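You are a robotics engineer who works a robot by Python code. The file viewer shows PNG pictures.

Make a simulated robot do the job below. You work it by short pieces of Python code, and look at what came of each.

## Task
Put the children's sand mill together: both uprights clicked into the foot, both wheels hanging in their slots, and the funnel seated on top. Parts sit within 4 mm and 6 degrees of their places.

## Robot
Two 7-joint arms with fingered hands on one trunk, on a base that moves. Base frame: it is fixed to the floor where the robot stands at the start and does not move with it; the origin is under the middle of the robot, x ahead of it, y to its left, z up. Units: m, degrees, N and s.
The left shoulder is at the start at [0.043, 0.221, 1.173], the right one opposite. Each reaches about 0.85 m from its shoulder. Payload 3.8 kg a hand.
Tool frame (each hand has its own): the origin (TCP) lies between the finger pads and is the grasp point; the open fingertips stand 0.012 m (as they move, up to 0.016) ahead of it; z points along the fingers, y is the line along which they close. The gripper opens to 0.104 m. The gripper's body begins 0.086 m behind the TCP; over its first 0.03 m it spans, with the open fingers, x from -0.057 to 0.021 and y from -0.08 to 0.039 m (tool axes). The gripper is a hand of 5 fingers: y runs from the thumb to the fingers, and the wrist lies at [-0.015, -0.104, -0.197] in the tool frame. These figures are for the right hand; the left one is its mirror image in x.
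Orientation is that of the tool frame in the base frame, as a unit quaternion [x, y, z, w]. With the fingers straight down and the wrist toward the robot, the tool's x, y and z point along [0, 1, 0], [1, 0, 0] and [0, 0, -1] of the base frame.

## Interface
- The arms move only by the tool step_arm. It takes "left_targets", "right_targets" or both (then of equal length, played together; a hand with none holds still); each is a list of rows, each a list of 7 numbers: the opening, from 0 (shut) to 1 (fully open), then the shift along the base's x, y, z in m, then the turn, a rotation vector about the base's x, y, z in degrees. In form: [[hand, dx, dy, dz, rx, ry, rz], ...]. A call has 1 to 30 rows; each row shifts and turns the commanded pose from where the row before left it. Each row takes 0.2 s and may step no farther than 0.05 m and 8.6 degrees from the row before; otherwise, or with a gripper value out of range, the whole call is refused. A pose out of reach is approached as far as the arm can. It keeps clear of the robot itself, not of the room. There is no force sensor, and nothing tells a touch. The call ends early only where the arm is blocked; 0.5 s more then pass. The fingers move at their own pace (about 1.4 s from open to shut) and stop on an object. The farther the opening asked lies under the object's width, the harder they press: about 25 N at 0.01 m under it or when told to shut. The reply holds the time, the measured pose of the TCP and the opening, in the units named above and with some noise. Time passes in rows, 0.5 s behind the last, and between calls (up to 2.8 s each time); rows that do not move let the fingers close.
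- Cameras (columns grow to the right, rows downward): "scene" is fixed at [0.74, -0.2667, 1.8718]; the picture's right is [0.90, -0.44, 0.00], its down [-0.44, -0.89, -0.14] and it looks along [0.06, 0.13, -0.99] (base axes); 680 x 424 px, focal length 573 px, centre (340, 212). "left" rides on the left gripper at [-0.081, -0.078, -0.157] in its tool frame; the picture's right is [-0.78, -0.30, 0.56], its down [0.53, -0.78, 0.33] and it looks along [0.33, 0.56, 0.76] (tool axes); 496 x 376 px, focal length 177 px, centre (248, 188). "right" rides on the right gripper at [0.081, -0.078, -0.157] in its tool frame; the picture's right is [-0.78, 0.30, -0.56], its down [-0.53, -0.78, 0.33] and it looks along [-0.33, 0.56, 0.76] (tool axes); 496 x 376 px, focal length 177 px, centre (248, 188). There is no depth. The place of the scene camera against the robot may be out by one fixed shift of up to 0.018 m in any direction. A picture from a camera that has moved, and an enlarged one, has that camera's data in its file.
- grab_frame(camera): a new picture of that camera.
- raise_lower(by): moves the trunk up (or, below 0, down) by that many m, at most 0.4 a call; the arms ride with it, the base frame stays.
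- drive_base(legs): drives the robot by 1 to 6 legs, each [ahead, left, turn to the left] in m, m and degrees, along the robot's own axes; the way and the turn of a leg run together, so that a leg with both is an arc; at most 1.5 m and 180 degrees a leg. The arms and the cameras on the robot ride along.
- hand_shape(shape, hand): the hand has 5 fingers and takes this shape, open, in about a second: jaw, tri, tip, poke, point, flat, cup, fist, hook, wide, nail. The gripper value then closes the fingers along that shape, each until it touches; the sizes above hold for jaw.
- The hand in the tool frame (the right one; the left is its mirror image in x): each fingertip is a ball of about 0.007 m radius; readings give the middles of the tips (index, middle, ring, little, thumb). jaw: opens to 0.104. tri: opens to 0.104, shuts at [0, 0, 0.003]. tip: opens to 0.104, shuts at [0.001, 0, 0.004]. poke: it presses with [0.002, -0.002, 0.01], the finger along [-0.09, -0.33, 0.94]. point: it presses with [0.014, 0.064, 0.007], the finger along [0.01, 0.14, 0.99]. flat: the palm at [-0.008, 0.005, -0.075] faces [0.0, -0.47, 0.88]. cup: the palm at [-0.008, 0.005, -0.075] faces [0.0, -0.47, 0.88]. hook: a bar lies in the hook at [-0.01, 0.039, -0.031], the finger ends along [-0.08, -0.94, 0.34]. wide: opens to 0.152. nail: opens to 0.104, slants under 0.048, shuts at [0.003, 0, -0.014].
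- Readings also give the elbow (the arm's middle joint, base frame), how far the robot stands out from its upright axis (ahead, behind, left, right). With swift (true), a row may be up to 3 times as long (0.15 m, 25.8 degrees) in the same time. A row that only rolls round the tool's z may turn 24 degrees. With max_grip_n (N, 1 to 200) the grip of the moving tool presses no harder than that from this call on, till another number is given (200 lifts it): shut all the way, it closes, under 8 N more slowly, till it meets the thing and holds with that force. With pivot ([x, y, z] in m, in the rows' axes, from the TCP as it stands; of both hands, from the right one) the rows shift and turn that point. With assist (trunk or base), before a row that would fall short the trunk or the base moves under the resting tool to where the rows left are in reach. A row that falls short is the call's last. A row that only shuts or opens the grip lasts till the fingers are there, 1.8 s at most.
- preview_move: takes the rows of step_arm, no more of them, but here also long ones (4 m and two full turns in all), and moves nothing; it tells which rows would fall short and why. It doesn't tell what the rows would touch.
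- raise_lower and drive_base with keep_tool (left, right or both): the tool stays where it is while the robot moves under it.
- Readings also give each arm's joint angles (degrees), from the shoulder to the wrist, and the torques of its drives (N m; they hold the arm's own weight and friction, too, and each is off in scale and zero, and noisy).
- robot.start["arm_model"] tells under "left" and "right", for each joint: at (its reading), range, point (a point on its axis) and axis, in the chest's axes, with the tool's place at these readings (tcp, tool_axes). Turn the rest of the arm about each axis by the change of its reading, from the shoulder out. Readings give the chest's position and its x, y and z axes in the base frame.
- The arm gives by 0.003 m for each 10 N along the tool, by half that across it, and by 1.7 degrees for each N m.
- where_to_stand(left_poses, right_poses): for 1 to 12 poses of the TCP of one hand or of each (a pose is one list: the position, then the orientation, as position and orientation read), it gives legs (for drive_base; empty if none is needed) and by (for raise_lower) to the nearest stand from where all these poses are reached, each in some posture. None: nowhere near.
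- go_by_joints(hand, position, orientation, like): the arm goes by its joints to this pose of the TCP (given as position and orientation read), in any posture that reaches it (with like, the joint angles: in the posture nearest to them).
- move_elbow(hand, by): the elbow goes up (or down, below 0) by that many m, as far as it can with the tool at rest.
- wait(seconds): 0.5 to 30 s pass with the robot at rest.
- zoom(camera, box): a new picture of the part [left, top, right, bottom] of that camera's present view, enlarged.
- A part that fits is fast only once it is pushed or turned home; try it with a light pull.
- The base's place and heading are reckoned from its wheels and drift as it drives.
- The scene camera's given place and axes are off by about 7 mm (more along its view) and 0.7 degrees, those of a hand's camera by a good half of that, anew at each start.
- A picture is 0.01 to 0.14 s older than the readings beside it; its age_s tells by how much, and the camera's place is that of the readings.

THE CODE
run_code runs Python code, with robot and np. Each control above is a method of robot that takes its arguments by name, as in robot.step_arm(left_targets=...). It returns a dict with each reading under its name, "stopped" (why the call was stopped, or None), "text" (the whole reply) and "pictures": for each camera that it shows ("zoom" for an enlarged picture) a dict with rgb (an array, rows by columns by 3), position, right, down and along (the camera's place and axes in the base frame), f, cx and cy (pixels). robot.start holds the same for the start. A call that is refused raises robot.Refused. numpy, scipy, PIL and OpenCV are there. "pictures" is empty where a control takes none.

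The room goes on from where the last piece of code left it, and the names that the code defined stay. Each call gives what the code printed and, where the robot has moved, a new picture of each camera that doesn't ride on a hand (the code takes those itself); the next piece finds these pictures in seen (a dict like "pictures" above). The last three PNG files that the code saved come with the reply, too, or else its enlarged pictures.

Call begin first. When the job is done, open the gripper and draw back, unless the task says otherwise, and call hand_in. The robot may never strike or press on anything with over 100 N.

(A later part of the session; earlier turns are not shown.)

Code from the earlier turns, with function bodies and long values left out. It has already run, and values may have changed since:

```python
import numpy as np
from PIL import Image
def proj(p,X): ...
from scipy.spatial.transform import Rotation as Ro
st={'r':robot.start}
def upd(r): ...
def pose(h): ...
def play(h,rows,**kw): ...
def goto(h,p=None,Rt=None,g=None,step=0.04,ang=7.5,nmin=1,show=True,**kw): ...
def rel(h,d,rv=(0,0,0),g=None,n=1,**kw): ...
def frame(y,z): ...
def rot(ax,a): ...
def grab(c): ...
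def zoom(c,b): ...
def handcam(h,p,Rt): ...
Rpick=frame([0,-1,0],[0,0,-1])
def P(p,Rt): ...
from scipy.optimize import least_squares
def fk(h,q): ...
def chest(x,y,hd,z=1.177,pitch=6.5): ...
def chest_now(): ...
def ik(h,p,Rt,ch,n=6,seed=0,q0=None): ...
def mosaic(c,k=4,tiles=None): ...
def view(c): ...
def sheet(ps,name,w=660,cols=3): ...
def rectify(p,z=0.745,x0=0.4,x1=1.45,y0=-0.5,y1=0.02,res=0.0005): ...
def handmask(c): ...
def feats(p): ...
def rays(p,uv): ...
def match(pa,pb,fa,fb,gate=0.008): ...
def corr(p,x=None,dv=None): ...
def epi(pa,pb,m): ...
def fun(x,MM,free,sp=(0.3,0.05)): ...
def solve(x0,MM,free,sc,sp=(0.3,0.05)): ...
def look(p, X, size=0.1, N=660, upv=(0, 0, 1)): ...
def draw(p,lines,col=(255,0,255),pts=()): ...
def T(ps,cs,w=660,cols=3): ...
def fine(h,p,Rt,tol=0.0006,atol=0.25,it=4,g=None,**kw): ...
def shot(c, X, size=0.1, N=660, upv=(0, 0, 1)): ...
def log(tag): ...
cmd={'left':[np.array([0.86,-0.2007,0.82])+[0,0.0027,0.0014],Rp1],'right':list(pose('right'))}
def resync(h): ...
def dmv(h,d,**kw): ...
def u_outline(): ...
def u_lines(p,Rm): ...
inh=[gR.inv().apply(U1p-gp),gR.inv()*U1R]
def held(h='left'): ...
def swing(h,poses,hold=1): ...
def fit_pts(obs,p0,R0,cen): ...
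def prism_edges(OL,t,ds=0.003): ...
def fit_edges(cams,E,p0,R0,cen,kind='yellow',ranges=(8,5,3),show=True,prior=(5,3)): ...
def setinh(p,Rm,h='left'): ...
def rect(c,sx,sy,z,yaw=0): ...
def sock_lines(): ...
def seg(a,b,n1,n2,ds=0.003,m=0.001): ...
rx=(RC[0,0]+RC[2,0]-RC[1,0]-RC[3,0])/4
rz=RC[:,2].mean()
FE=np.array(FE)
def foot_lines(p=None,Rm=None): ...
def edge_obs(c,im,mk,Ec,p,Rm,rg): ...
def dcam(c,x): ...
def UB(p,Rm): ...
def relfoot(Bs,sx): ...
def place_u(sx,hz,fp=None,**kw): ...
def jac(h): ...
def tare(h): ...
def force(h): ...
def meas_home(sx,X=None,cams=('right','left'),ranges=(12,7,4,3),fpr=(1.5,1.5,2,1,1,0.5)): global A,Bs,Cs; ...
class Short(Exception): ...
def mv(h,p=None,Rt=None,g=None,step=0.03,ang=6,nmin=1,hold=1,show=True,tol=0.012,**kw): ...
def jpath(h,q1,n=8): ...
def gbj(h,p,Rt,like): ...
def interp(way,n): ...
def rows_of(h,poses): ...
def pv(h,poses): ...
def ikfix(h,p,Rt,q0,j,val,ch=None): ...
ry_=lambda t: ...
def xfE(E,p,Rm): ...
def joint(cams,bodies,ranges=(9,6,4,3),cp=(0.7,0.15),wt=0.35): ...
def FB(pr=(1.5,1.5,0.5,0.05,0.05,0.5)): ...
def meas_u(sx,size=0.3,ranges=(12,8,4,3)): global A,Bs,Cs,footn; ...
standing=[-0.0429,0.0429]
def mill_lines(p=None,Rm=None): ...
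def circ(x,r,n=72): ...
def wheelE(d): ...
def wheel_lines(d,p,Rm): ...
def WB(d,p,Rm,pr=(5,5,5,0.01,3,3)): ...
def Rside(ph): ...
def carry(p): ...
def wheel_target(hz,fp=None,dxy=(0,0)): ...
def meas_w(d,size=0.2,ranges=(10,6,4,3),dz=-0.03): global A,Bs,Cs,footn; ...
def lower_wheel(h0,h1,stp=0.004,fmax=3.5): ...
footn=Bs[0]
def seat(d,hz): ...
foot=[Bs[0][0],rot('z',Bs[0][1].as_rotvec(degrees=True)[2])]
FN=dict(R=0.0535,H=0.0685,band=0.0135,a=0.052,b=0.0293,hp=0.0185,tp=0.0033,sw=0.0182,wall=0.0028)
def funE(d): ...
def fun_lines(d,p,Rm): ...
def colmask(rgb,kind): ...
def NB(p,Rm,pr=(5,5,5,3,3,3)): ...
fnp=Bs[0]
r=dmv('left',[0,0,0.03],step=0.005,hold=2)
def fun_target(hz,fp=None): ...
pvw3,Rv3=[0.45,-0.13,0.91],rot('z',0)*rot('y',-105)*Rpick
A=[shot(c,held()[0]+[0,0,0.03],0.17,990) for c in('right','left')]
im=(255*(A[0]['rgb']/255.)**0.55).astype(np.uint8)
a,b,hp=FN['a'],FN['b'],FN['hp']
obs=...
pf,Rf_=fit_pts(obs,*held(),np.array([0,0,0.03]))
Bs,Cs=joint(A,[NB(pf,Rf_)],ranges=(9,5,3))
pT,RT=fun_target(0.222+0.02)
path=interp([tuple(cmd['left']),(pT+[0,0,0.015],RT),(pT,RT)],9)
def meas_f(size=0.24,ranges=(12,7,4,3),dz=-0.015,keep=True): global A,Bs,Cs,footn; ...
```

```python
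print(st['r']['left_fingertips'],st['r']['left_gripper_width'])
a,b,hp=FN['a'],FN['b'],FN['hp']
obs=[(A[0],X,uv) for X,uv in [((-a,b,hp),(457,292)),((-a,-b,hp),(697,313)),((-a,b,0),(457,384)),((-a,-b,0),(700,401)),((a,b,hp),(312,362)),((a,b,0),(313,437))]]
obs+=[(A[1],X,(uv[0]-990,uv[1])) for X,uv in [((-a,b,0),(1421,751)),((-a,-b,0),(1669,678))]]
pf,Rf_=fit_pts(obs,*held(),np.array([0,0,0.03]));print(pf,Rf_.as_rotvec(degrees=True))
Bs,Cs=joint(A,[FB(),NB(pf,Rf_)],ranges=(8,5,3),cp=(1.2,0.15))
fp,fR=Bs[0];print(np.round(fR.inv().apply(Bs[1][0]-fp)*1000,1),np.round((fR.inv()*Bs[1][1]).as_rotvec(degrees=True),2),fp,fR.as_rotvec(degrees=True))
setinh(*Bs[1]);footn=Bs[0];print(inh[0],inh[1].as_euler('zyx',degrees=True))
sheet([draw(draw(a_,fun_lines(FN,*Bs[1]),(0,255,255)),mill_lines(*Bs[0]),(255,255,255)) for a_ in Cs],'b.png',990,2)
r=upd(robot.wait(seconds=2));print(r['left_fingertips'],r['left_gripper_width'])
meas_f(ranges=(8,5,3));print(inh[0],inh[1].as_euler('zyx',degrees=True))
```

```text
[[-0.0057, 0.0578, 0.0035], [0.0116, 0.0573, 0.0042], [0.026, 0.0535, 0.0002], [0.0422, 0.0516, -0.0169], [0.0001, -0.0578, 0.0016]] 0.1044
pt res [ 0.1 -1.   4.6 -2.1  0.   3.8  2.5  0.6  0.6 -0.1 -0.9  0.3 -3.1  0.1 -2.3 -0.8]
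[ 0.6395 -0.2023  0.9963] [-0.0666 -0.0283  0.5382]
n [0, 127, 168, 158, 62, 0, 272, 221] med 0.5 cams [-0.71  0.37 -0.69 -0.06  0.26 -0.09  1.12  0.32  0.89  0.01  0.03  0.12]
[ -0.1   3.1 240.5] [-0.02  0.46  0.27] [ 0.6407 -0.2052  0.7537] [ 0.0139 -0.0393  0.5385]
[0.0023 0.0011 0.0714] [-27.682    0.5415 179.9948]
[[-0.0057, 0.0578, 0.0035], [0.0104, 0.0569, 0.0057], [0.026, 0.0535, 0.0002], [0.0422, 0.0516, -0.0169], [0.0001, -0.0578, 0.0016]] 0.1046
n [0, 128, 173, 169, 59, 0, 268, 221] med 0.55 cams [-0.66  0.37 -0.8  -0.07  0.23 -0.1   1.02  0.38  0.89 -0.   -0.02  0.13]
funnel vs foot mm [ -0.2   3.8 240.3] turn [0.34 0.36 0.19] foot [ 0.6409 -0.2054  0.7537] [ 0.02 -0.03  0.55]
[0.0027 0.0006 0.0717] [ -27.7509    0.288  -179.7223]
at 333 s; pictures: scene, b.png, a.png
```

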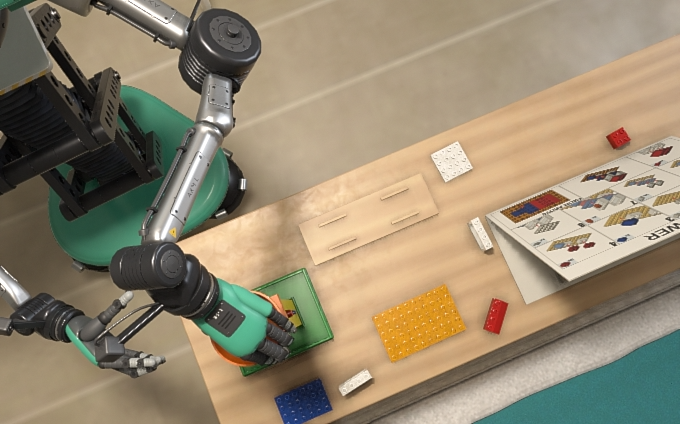

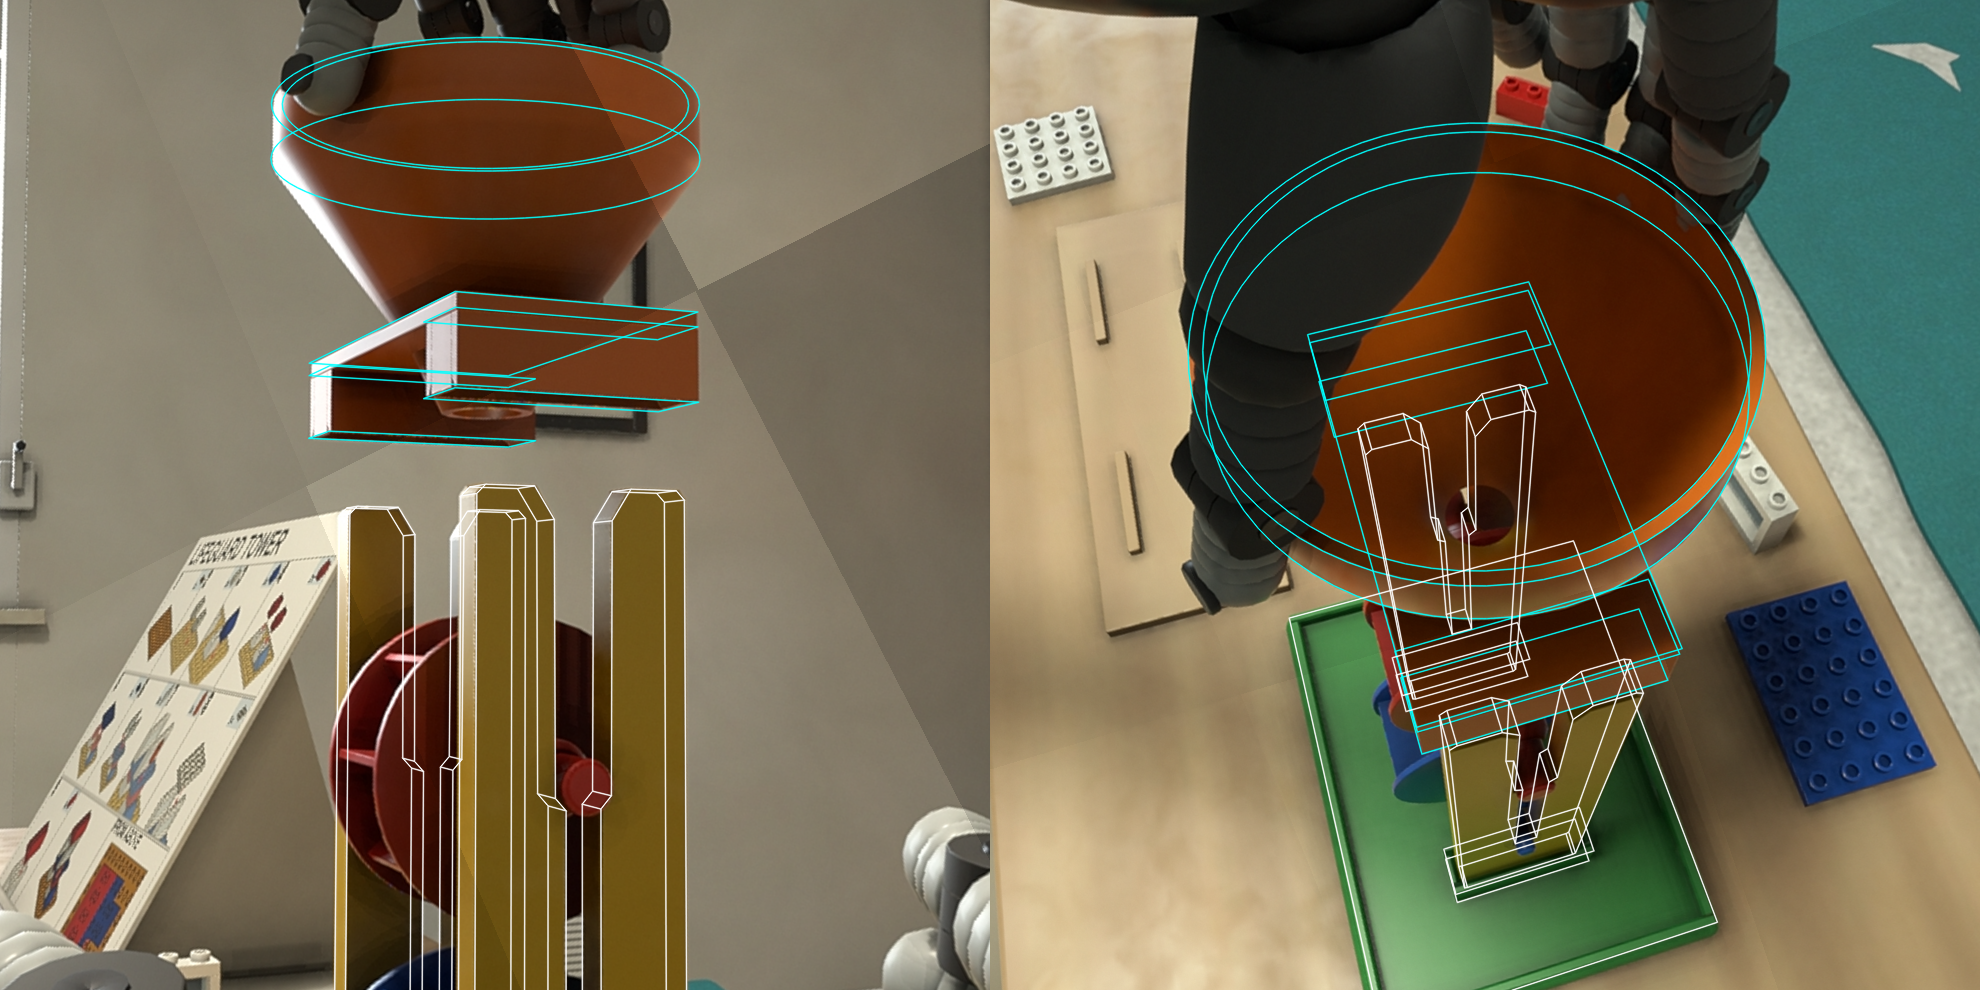

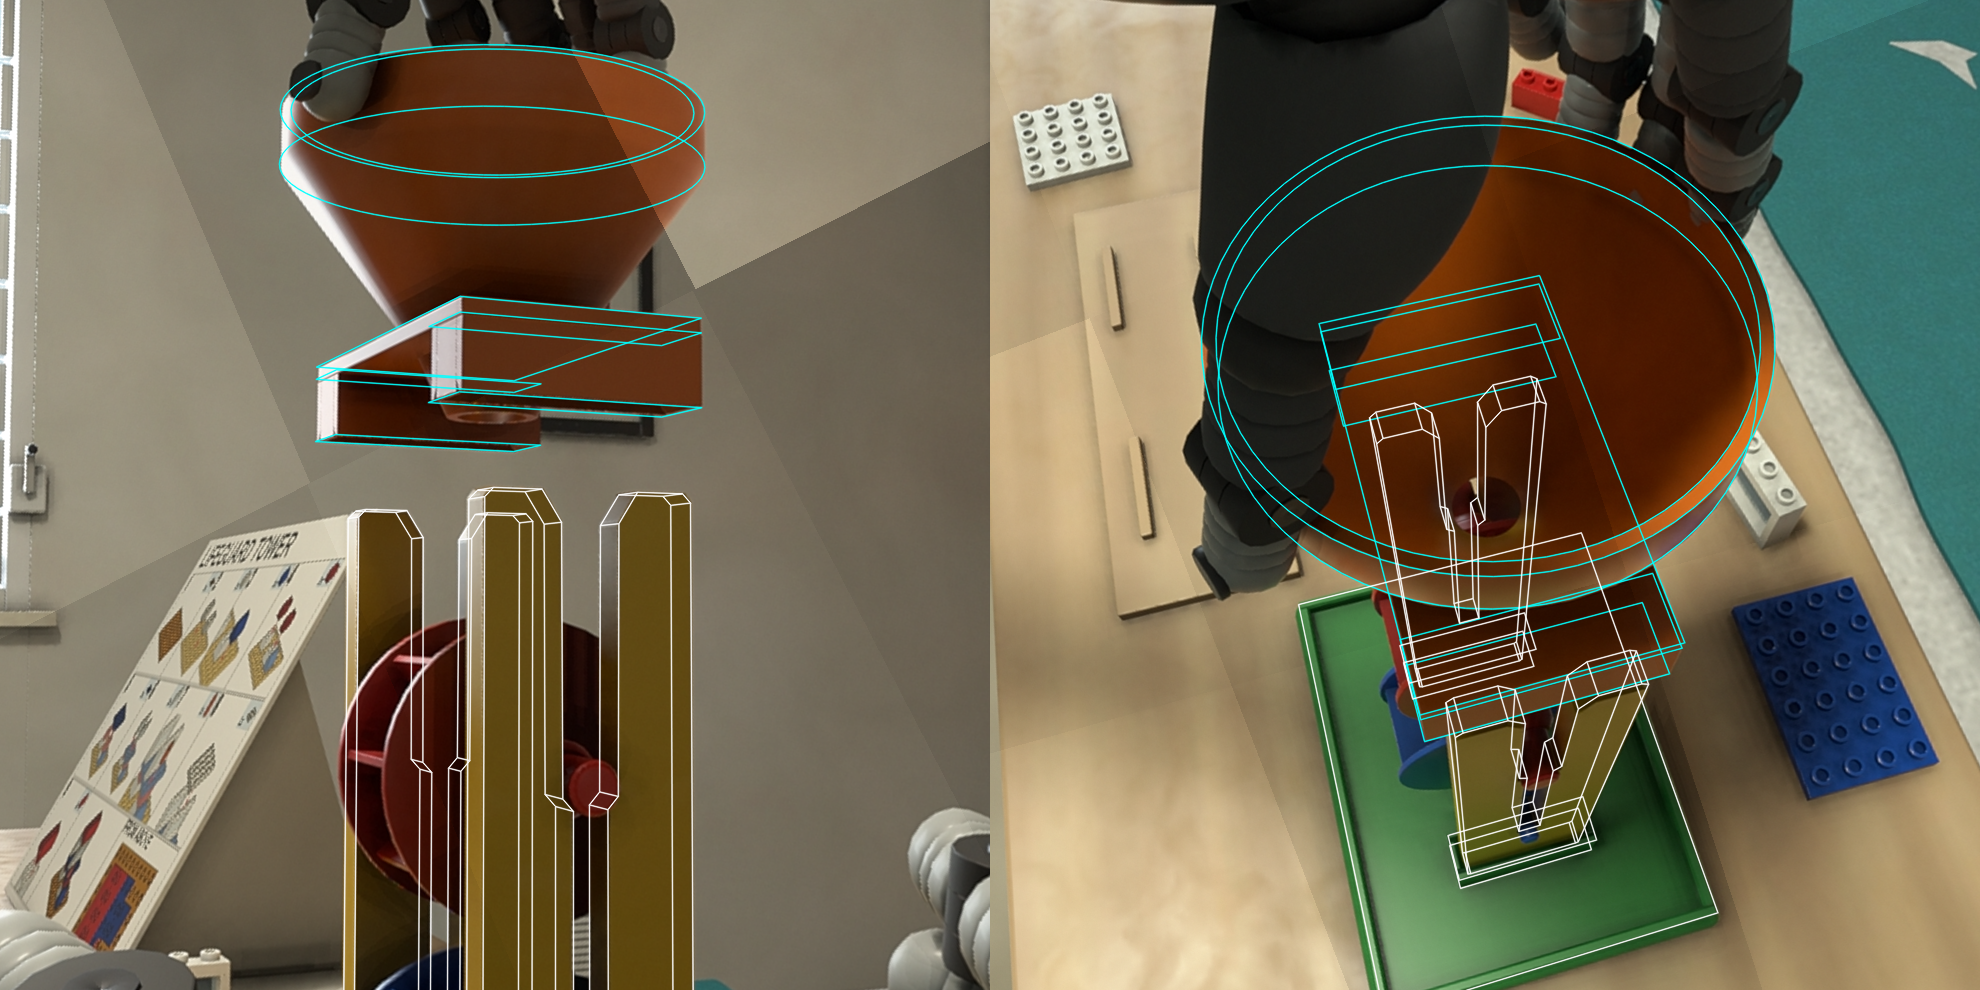

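```python
p,Rh=fun_target(0.2265,footn);mv('left',p,Rh,step=0.004,hold=3)
meas_f(size=0.2,ranges=(9,5,3),dz=0)
```

```text
left [ 0.6373 -0.2078  1.0512] err [-0.3 -1.7 -0.7] [-0.1 -0.1  0.1] w 0.1046 q [ 58  39 -42  95  31 -94  55]
n [0, 119, 140, 151, 37, 0, 199, 222] med 0.55 cams [-0.22  0.12 -1.57 -0.06  0.07 -0.09  0.84  0.47  1.29  0.07  0.13  0.12]
funnel vs foot mm [  1.   -1.8 224.8] turn [-0.21  0.3   0.31] foot [ 0.6404 -0.2051  0.7538] [ 0.01 -0.02  0.43]
at 335 s; pictures: scene, a.png
```

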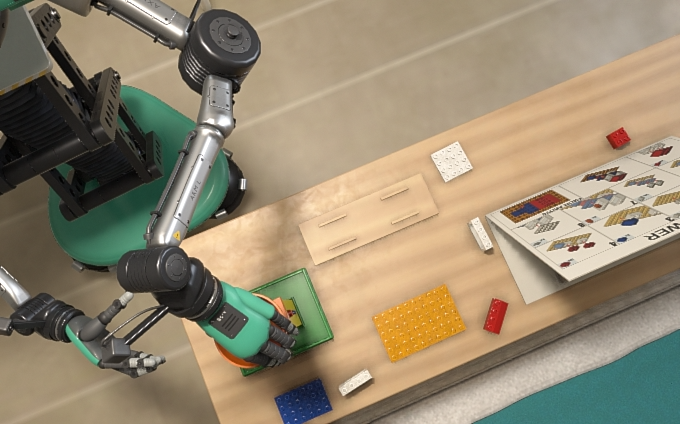

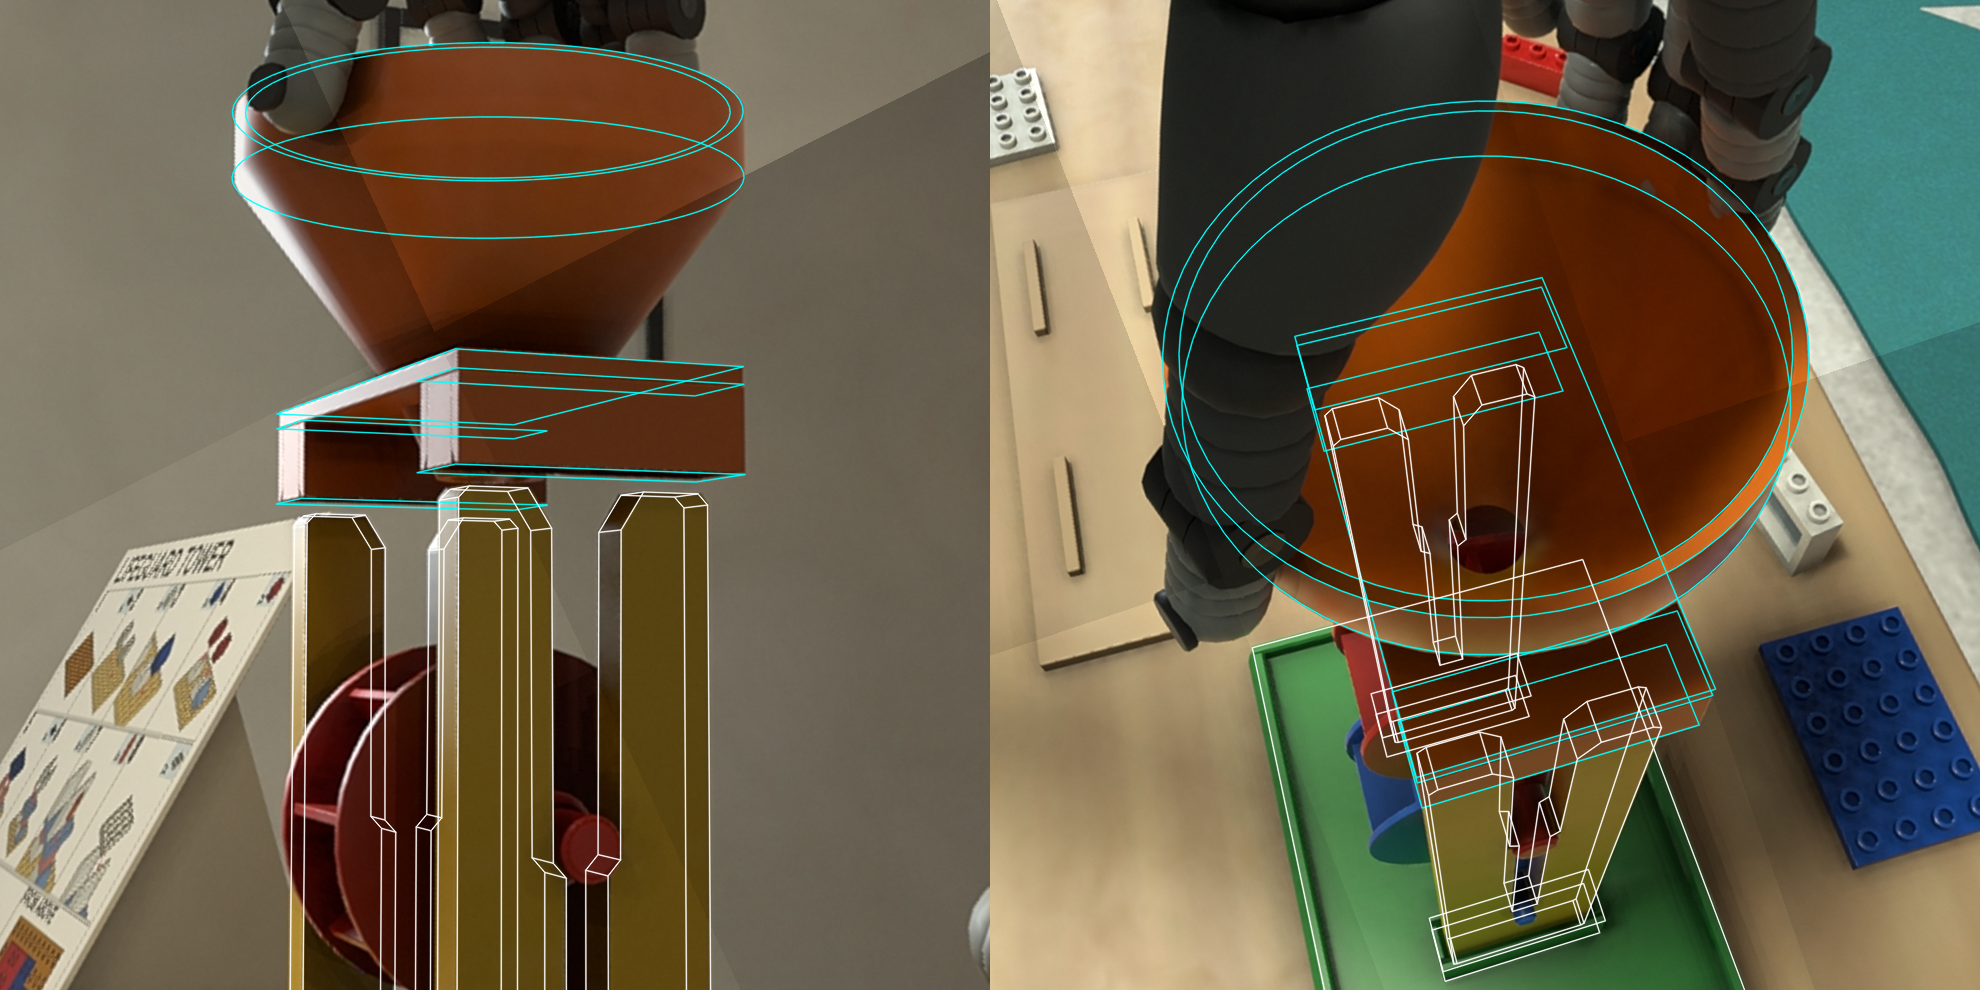

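```python
print(pose('left'), cmd['left'])
r = meas_f(keep=False)
print(r)
```

```text
(array([ 0.6373, -0.2078,  1.0512]), Rotation.from_matrix(array([[ 0.8798,  0.4753,  0.0092],
                            [ 0.4753, -0.8798, -0.0039],
                            [ 0.0063,  0.0078, -0.9999]]))) [array([ 0.6376, -0.2061,  1.0519]), Rotation.from_matrix(array([[ 0.8804,  0.4741,  0.0072],
                            [ 0.4742, -0.8804, -0.0016],
                            [ 0.0056,  0.0048, -1.    ]]))]
n [0, 129, 185, 152, 57, 1, 198, 223] med 0.49 cams [-0.06  0.04 -1.48 -0.07  0.09 -0.09  0.76  0.55  1.24  0.06  0.13  0.12]
funnel vs foot mm [  1.   -1.6 224.8] turn [-0.16  0.27  0.24] foot [ 0.6404 -0.2051  0.7538] [ 0.02 -0.02  0.44]
None
at 335 s; pictures: a.png
```

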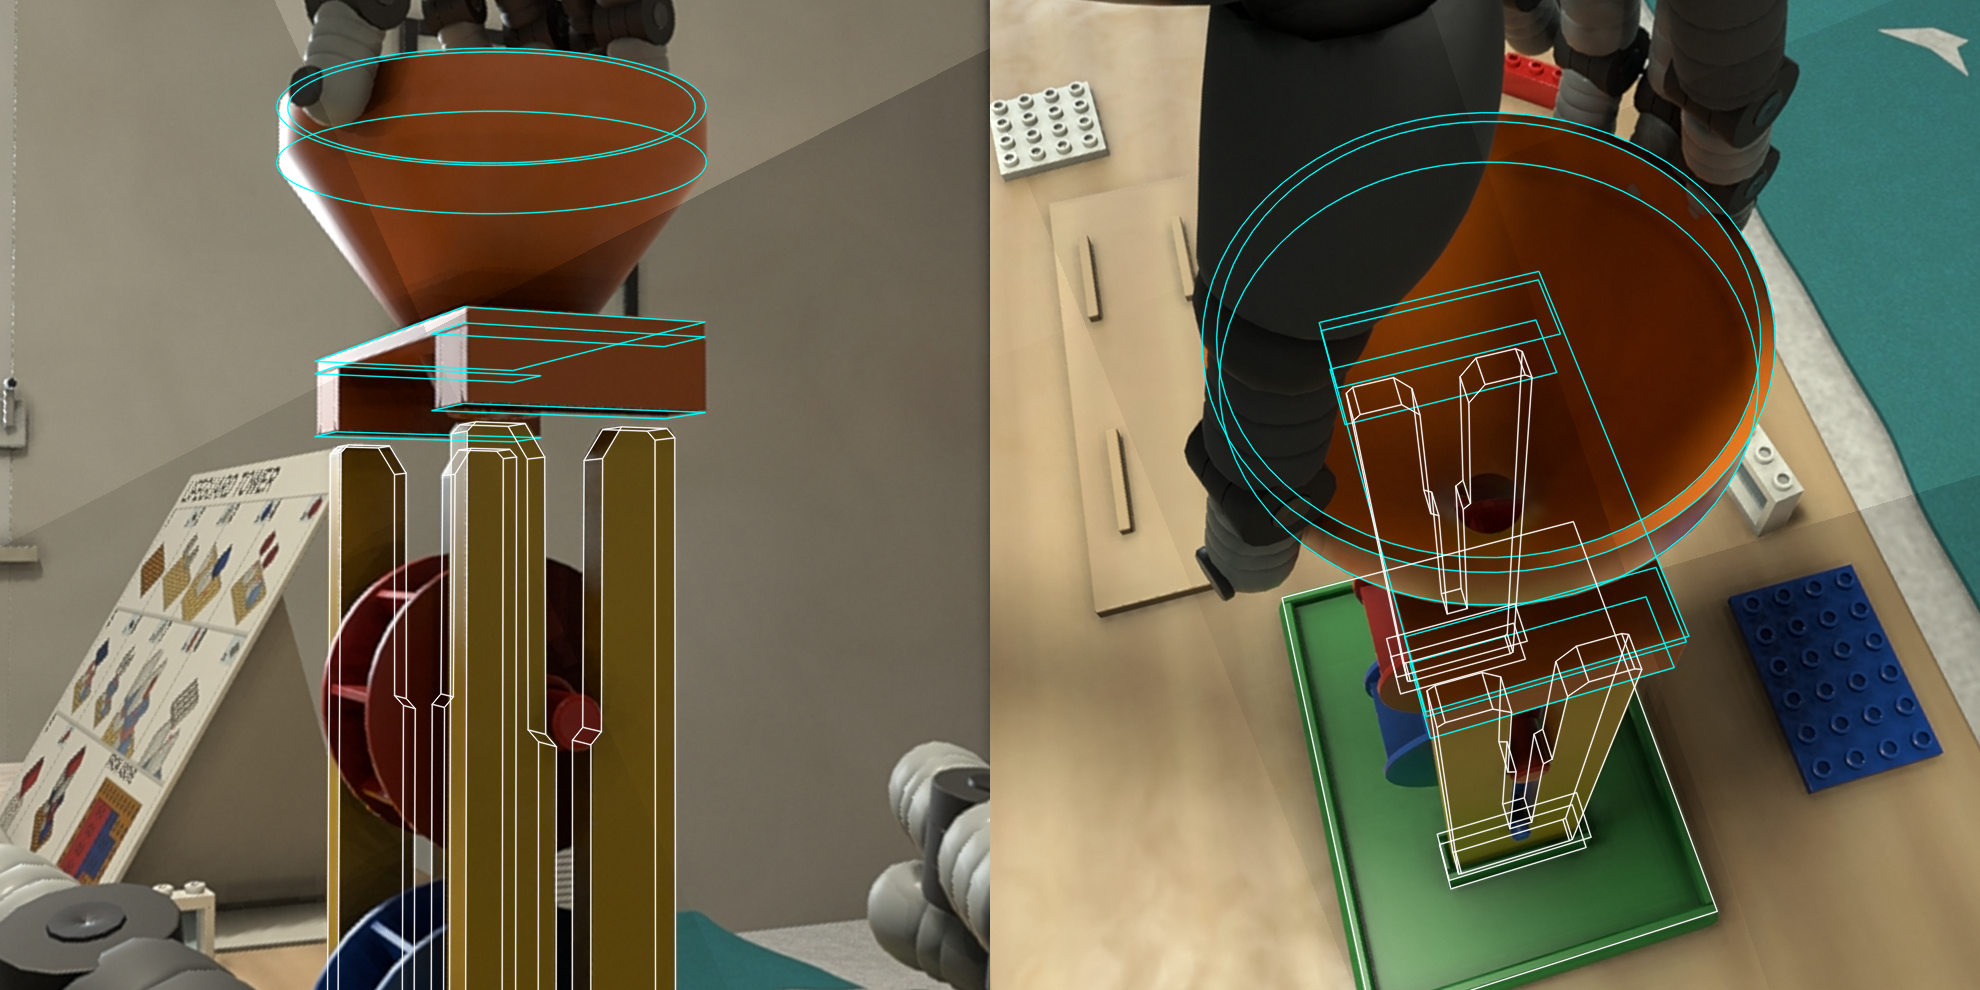

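```python
tare('left')
for hz in [0.2235,0.222,0.220,0.218,0.216,0.214]:
    p,Rh=fun_target(hz,footn); mv('left',p,Rh,hold=1,show=False)
    a,b=held(); dd=footn[1].inv().apply(a-footn[0])
    F=force('left'); print(hz,np.round(dd*1000,1),np.round((footn[1].inv()*b).as_rotvec(degrees=True),2),F)
    if F[2]>4: break
meas_f(keep=False)
```

```text
0.2235 [  0.9   0.4 221.5] [ 0.29  0.18 -0.05] [ 0.1 -0.1 -0.3]
0.222 [  0.6   0.4 221.1] [ 0.29  0.18 -0.05] [-0.1  0.8  0.5]
0.22 [  2.1  -1.5 219.4] [ 0.26  0.3  -0.05] [-0.3  0.8  0.9]
0.218 [  0.4  -0.  217.4] [ 0.29  0.18 -0.05] [-0.1  0.9  0.9]
0.216 [  1.5  -0.9 215.6] [ 0.15  0.27 -0.05] [-0.1  0.8  0.7]
0.214 [  2.   -0.6 213. ] [ 0.15  0.27 -0.05] [-0.3  0.6  0.6]
n [0, 120, 180, 139, 50, 0, 101, 178] med 0.62 cams [-0.84  0.36 -0.14 -0.08 -0.02  0.07  0.45  0.21  2.18  0.16 -0.07  0.02]
funnel vs foot mm [  0.3   0.5 215.5] turn [-0.07  0.62 -0.35] foot [ 0.6421 -0.2052  0.7533] [-0.    0.   -0.28]
at 339 s; pictures: scene, a.png
```

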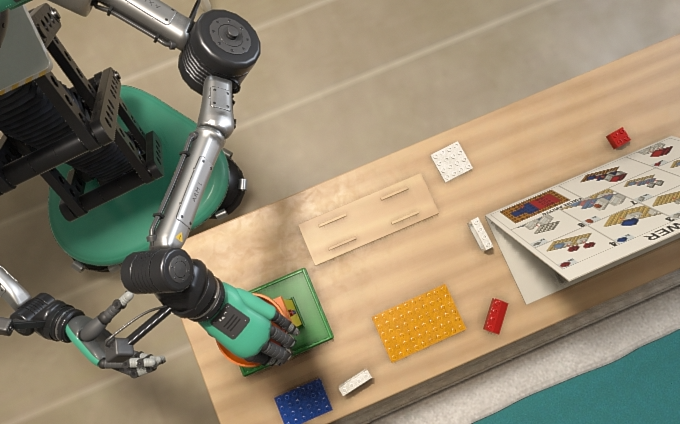

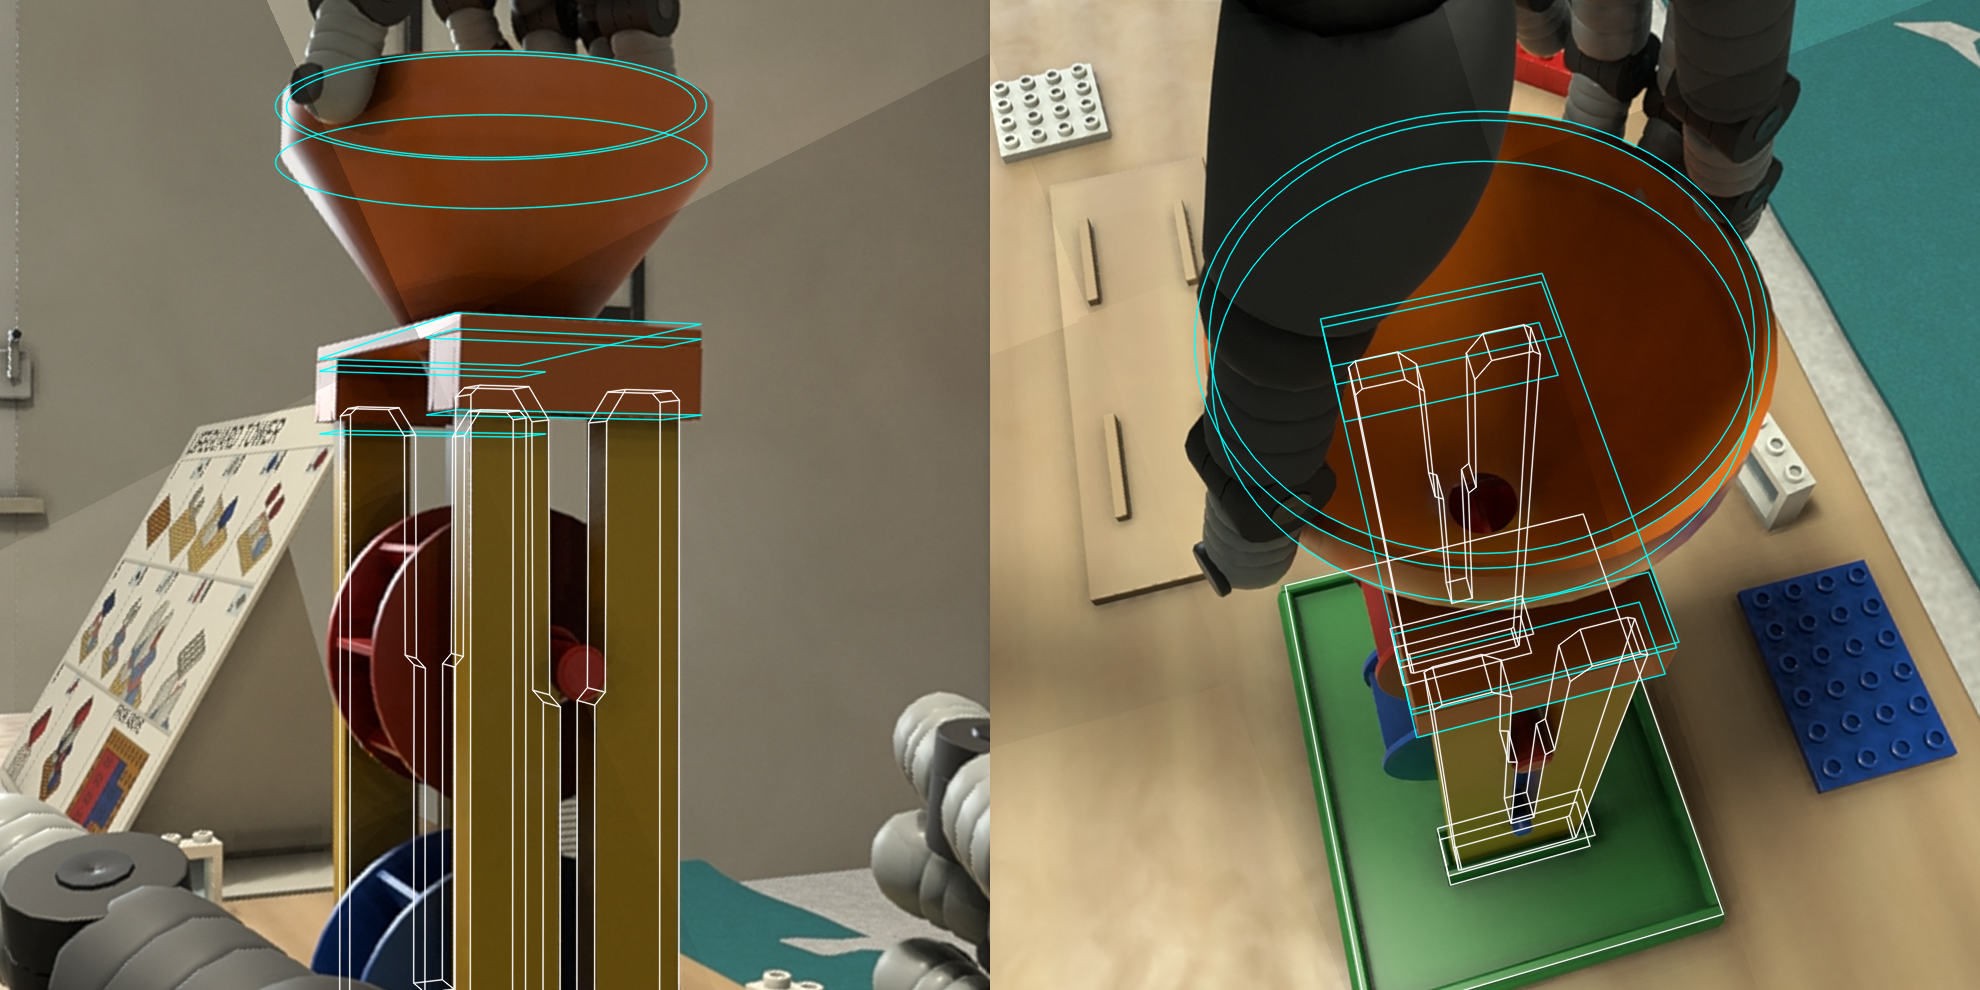

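```python
print(FN)
X=footn[0]+[0,0,0.222]
a=shot('right',X,0.12,990); b=shot('left',X+[0,0,0.0],0.14,990)
sheet([a['rgb'],b['rgb']],'a.png',990,2)
```

```text
{'R': 0.052, 'H': 0.0762, 'band': 0.0135, 'a': 0.0518, 'b': 0.0288, 'hp': 0.02, 'tp': 0.0033, 'sw': 0.0182, 'wall': 0.0026}
at 339 s; pictures: a.png
```

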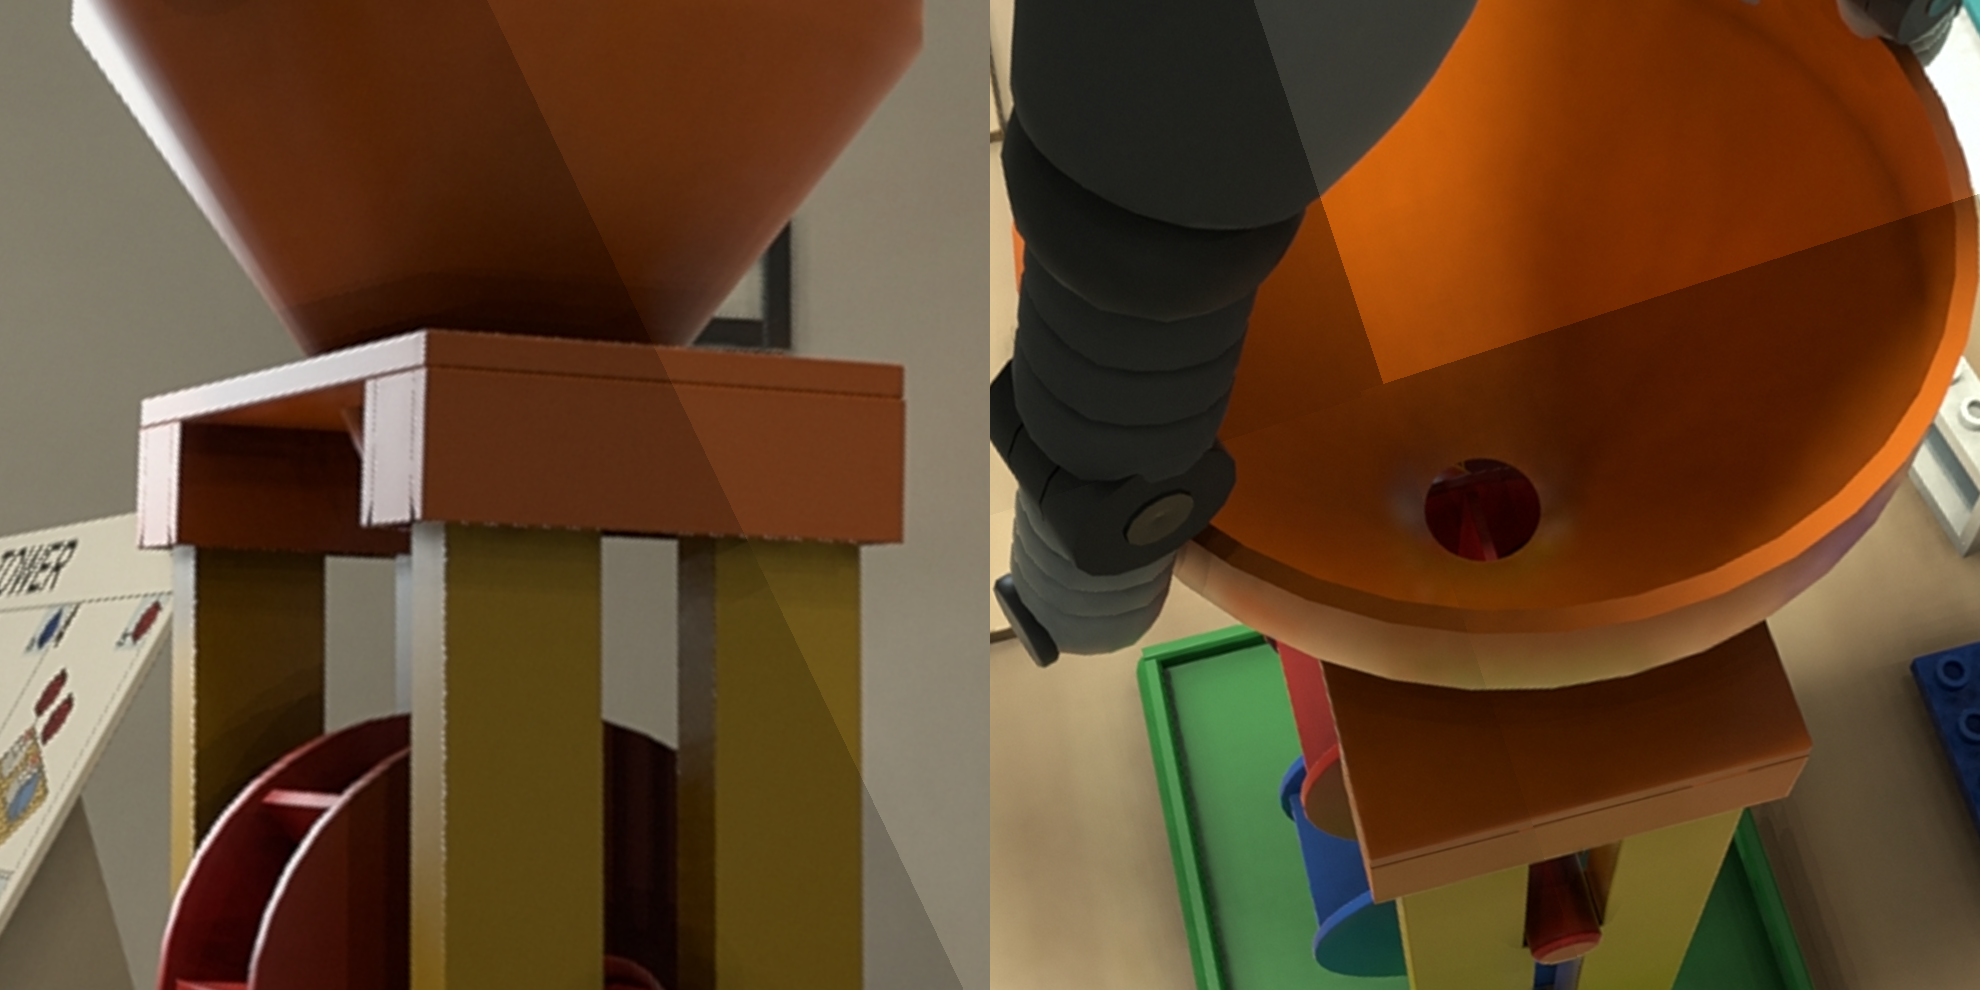

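```python
print(standing)
p,Rm=held()
res=[]
for ry in [0,-1.5,-3,1.5]:
    R1=rot('y',ry)*Rm; c=p+Rm.apply([0,0,0.07]); p1=c-R1.apply([0,0,0.07])
    Bs,Cs=joint(A,[FB(),NB(p1,R1)],ranges=(14,9,6,4,3),cp=(1.2,0.15))
    fp,fR=Bs[0];dd=fR.inv().apply(Bs[1][0]-fp)
    print(ry,'funnel vs foot mm',np.round(dd*1000,1),'turn',np.round((fR.inv()*Bs[1][1]).as_rotvec(degrees=True),2),'foot',fp,np.round(fR.as_rotvec(degrees=True),2))
    res.append((Bs,Cs))
Bs,Cs=res[2]
sheet([draw(draw(a,fun_lines(FN,*Bs[1]),(0,255,255)),mill_lines(*Bs[0]),(255,255,255)) for a in Cs],'a.png',990,2)
```

```text
[-0.0429, 0.0429]
n [0, 122, 182, 136, 59, 0, 115, 223] med 0.47 cams [-1.09  0.59 -0.53 -0.08 -0.04  0.04  0.57  0.09  3.41  0.19 -0.05  0.05]
0 funnel vs foot mm [  0.8   0.9 216.3] turn [ 1.4  -0.82  0.18] foot [ 0.6423 -0.2053  0.7532] [-0.01  0.   -0.26]
n [0, 111, 177, 117, 60, 0, 104, 223] med 0.47 cams [-0.83  0.37  0.11 -0.07 -0.05  0.05  0.2   0.43  1.28  0.24  0.02  0.04]
-1.5 funnel vs foot mm [  0.1   0.9 213.1] turn [ 1.05 -0.75 -0.19] foot [ 0.6426 -0.2055  0.7535] [-0.01  0.   -0.26]
n [0, 119, 178, 133, 60, 0, 86, 135] med 0.56 cams [-0.68  0.27  0.04 -0.04 -0.04  0.06  0.35  0.37  1.69  0.14 -0.06  0.03]
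-3 funnel vs foot mm [  6.7  -1.7 216.8] turn [-0.14 -4.87  1.04] foot [ 0.6419 -0.2051  0.7534] [-0.01  0.   -0.25]
n [0, 115, 178, 120, 58, 0, 154, 178] med 0.59 cams [-0.41  0.13  0.16 -0.08  0.01  0.08 -0.33  0.57  2.38  0.25 -0.05  0.  ]
1.5 funnel vs foot mm [ -1.1   1.4 215. ] turn [ 1.71  1.04 -0.64] foot [ 0.6426 -0.2054  0.7533] [-0.01  0.   -0.24]
at 339 s; pictures: a.png
```

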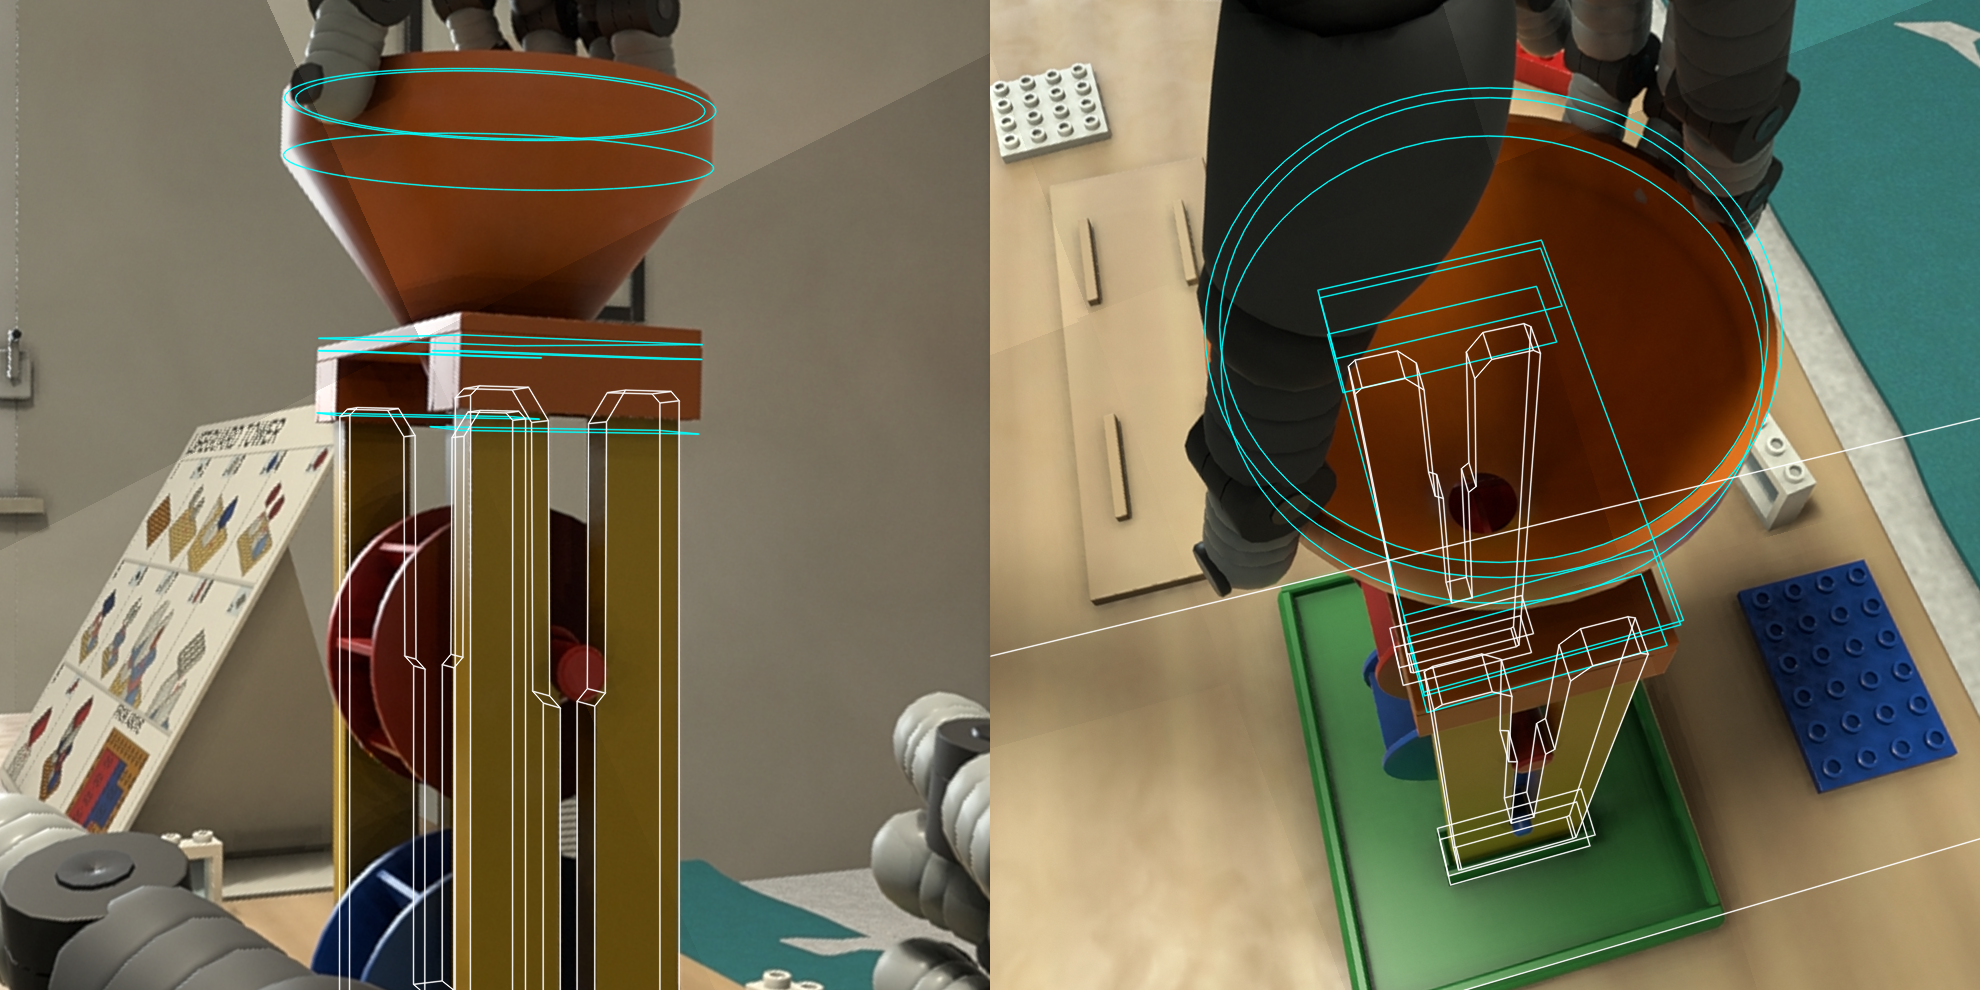

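```python
A_=FN['a'];B_=FN['b'];hp=FN['hp'];sw=FN['sw']
P=np.array([[-A_,B_,hp],[-A_,-B_,hp],[-A_,B_,0],[-A_,-B_,0],[A_,B_,hp],[A_,B_,0],[A_-sw,B_,0],[-A_+sw,B_,0]])
UV=np.array([[427,330],[903,366],[425,521],[903,543],[141,400],[139,548],[180,547],[362,526]],float)
p,Rm=held()
print(np.round(proj(a,Rm.apply(P)+p)))
def f_(x): return np.r_[(proj(a,(Ro.from_rotvec(x[3:],degrees=True)*Rm).apply(P)+p+x[:3]*1e-3)-UV).ravel()/1.5,x[:3]/3]
s_=least_squares(f_,np.zeros(6)); print(np.round(s_.x,2),np.round(s_.fun*1.5,1))
pf_=p+s_.x[:3]*1e-3;Rf_=Ro.from_rotvec(s_.x[3:],degrees=True)*Rm
print(np.round((pf_-footn[0])*1000,1),np.round(Rf_.as_rotvec(degrees=True),2))
```

```text
[[433. 351.]
 [916. 374.]
 [432. 543.]
 [917. 555.]
 [144. 432.]
 [143. 582.]
 [184. 576.]
 [370. 552.]]
[ 4.65 -0.7   3.05  1.05 -1.07  0.1 ] [ 1.3  0.9  2.  -1.3 -1.7 -0.2 -1.2 -0.2  1.7  0.9 -1.   1.1 -1.3 -2.   0.1  0.8  2.3 -0.3  1.5]
[  6.6  -1.4 216.1] [ 1.21 -0.83  0.49]
at 339 s; pictures: none, as the robot has not moved
```

```python
print(rx,rz, np.round(np.abs(FE[:,:3]).max(0),4), np.unique(np.round(np.abs(FE[:,1]),4))[-5:])
ry=float(np.abs(FE[:,1]).max())
Xv=footn[0]+[0,0,0.222]
v0=shot('right',Xv,0.13,990)
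for hz in [0.2125,0.211]:
    p,Rh=fun_target(hz,footn); mv('left',p,Rh,hold=1,show=False)
    hp_,hR_=held(); dd=footn[1].inv().apply(hp_-footn[0])
    F=force('left'); print(hz,np.round(dd*1000,1),np.round((footn[1].inv()*hR_).as_rotvec(degrees=True),2),F)
    if F[2]>4: break
v1=shot('right',Xv,0.13,990)
sheet([v0['rgb'],v1['rgb']],'a.png',990,2)
```

```text
0.09086123645825434 0.7611037545304067 [0.0909 0.0708 0.0235] [0.0602 0.0648 0.0652 0.0698 0.0708]
0.2125 [  1.6  -0.4 210.8] [ 0.15  0.27 -0.05] [-0.2  0.4  0.6]
0.211 [  1.8  -1.3 209.3] [ 0.26  0.3  -0.05] [-0.4  1.1  1.3]
at 340 s; pictures: scene, a.png
```

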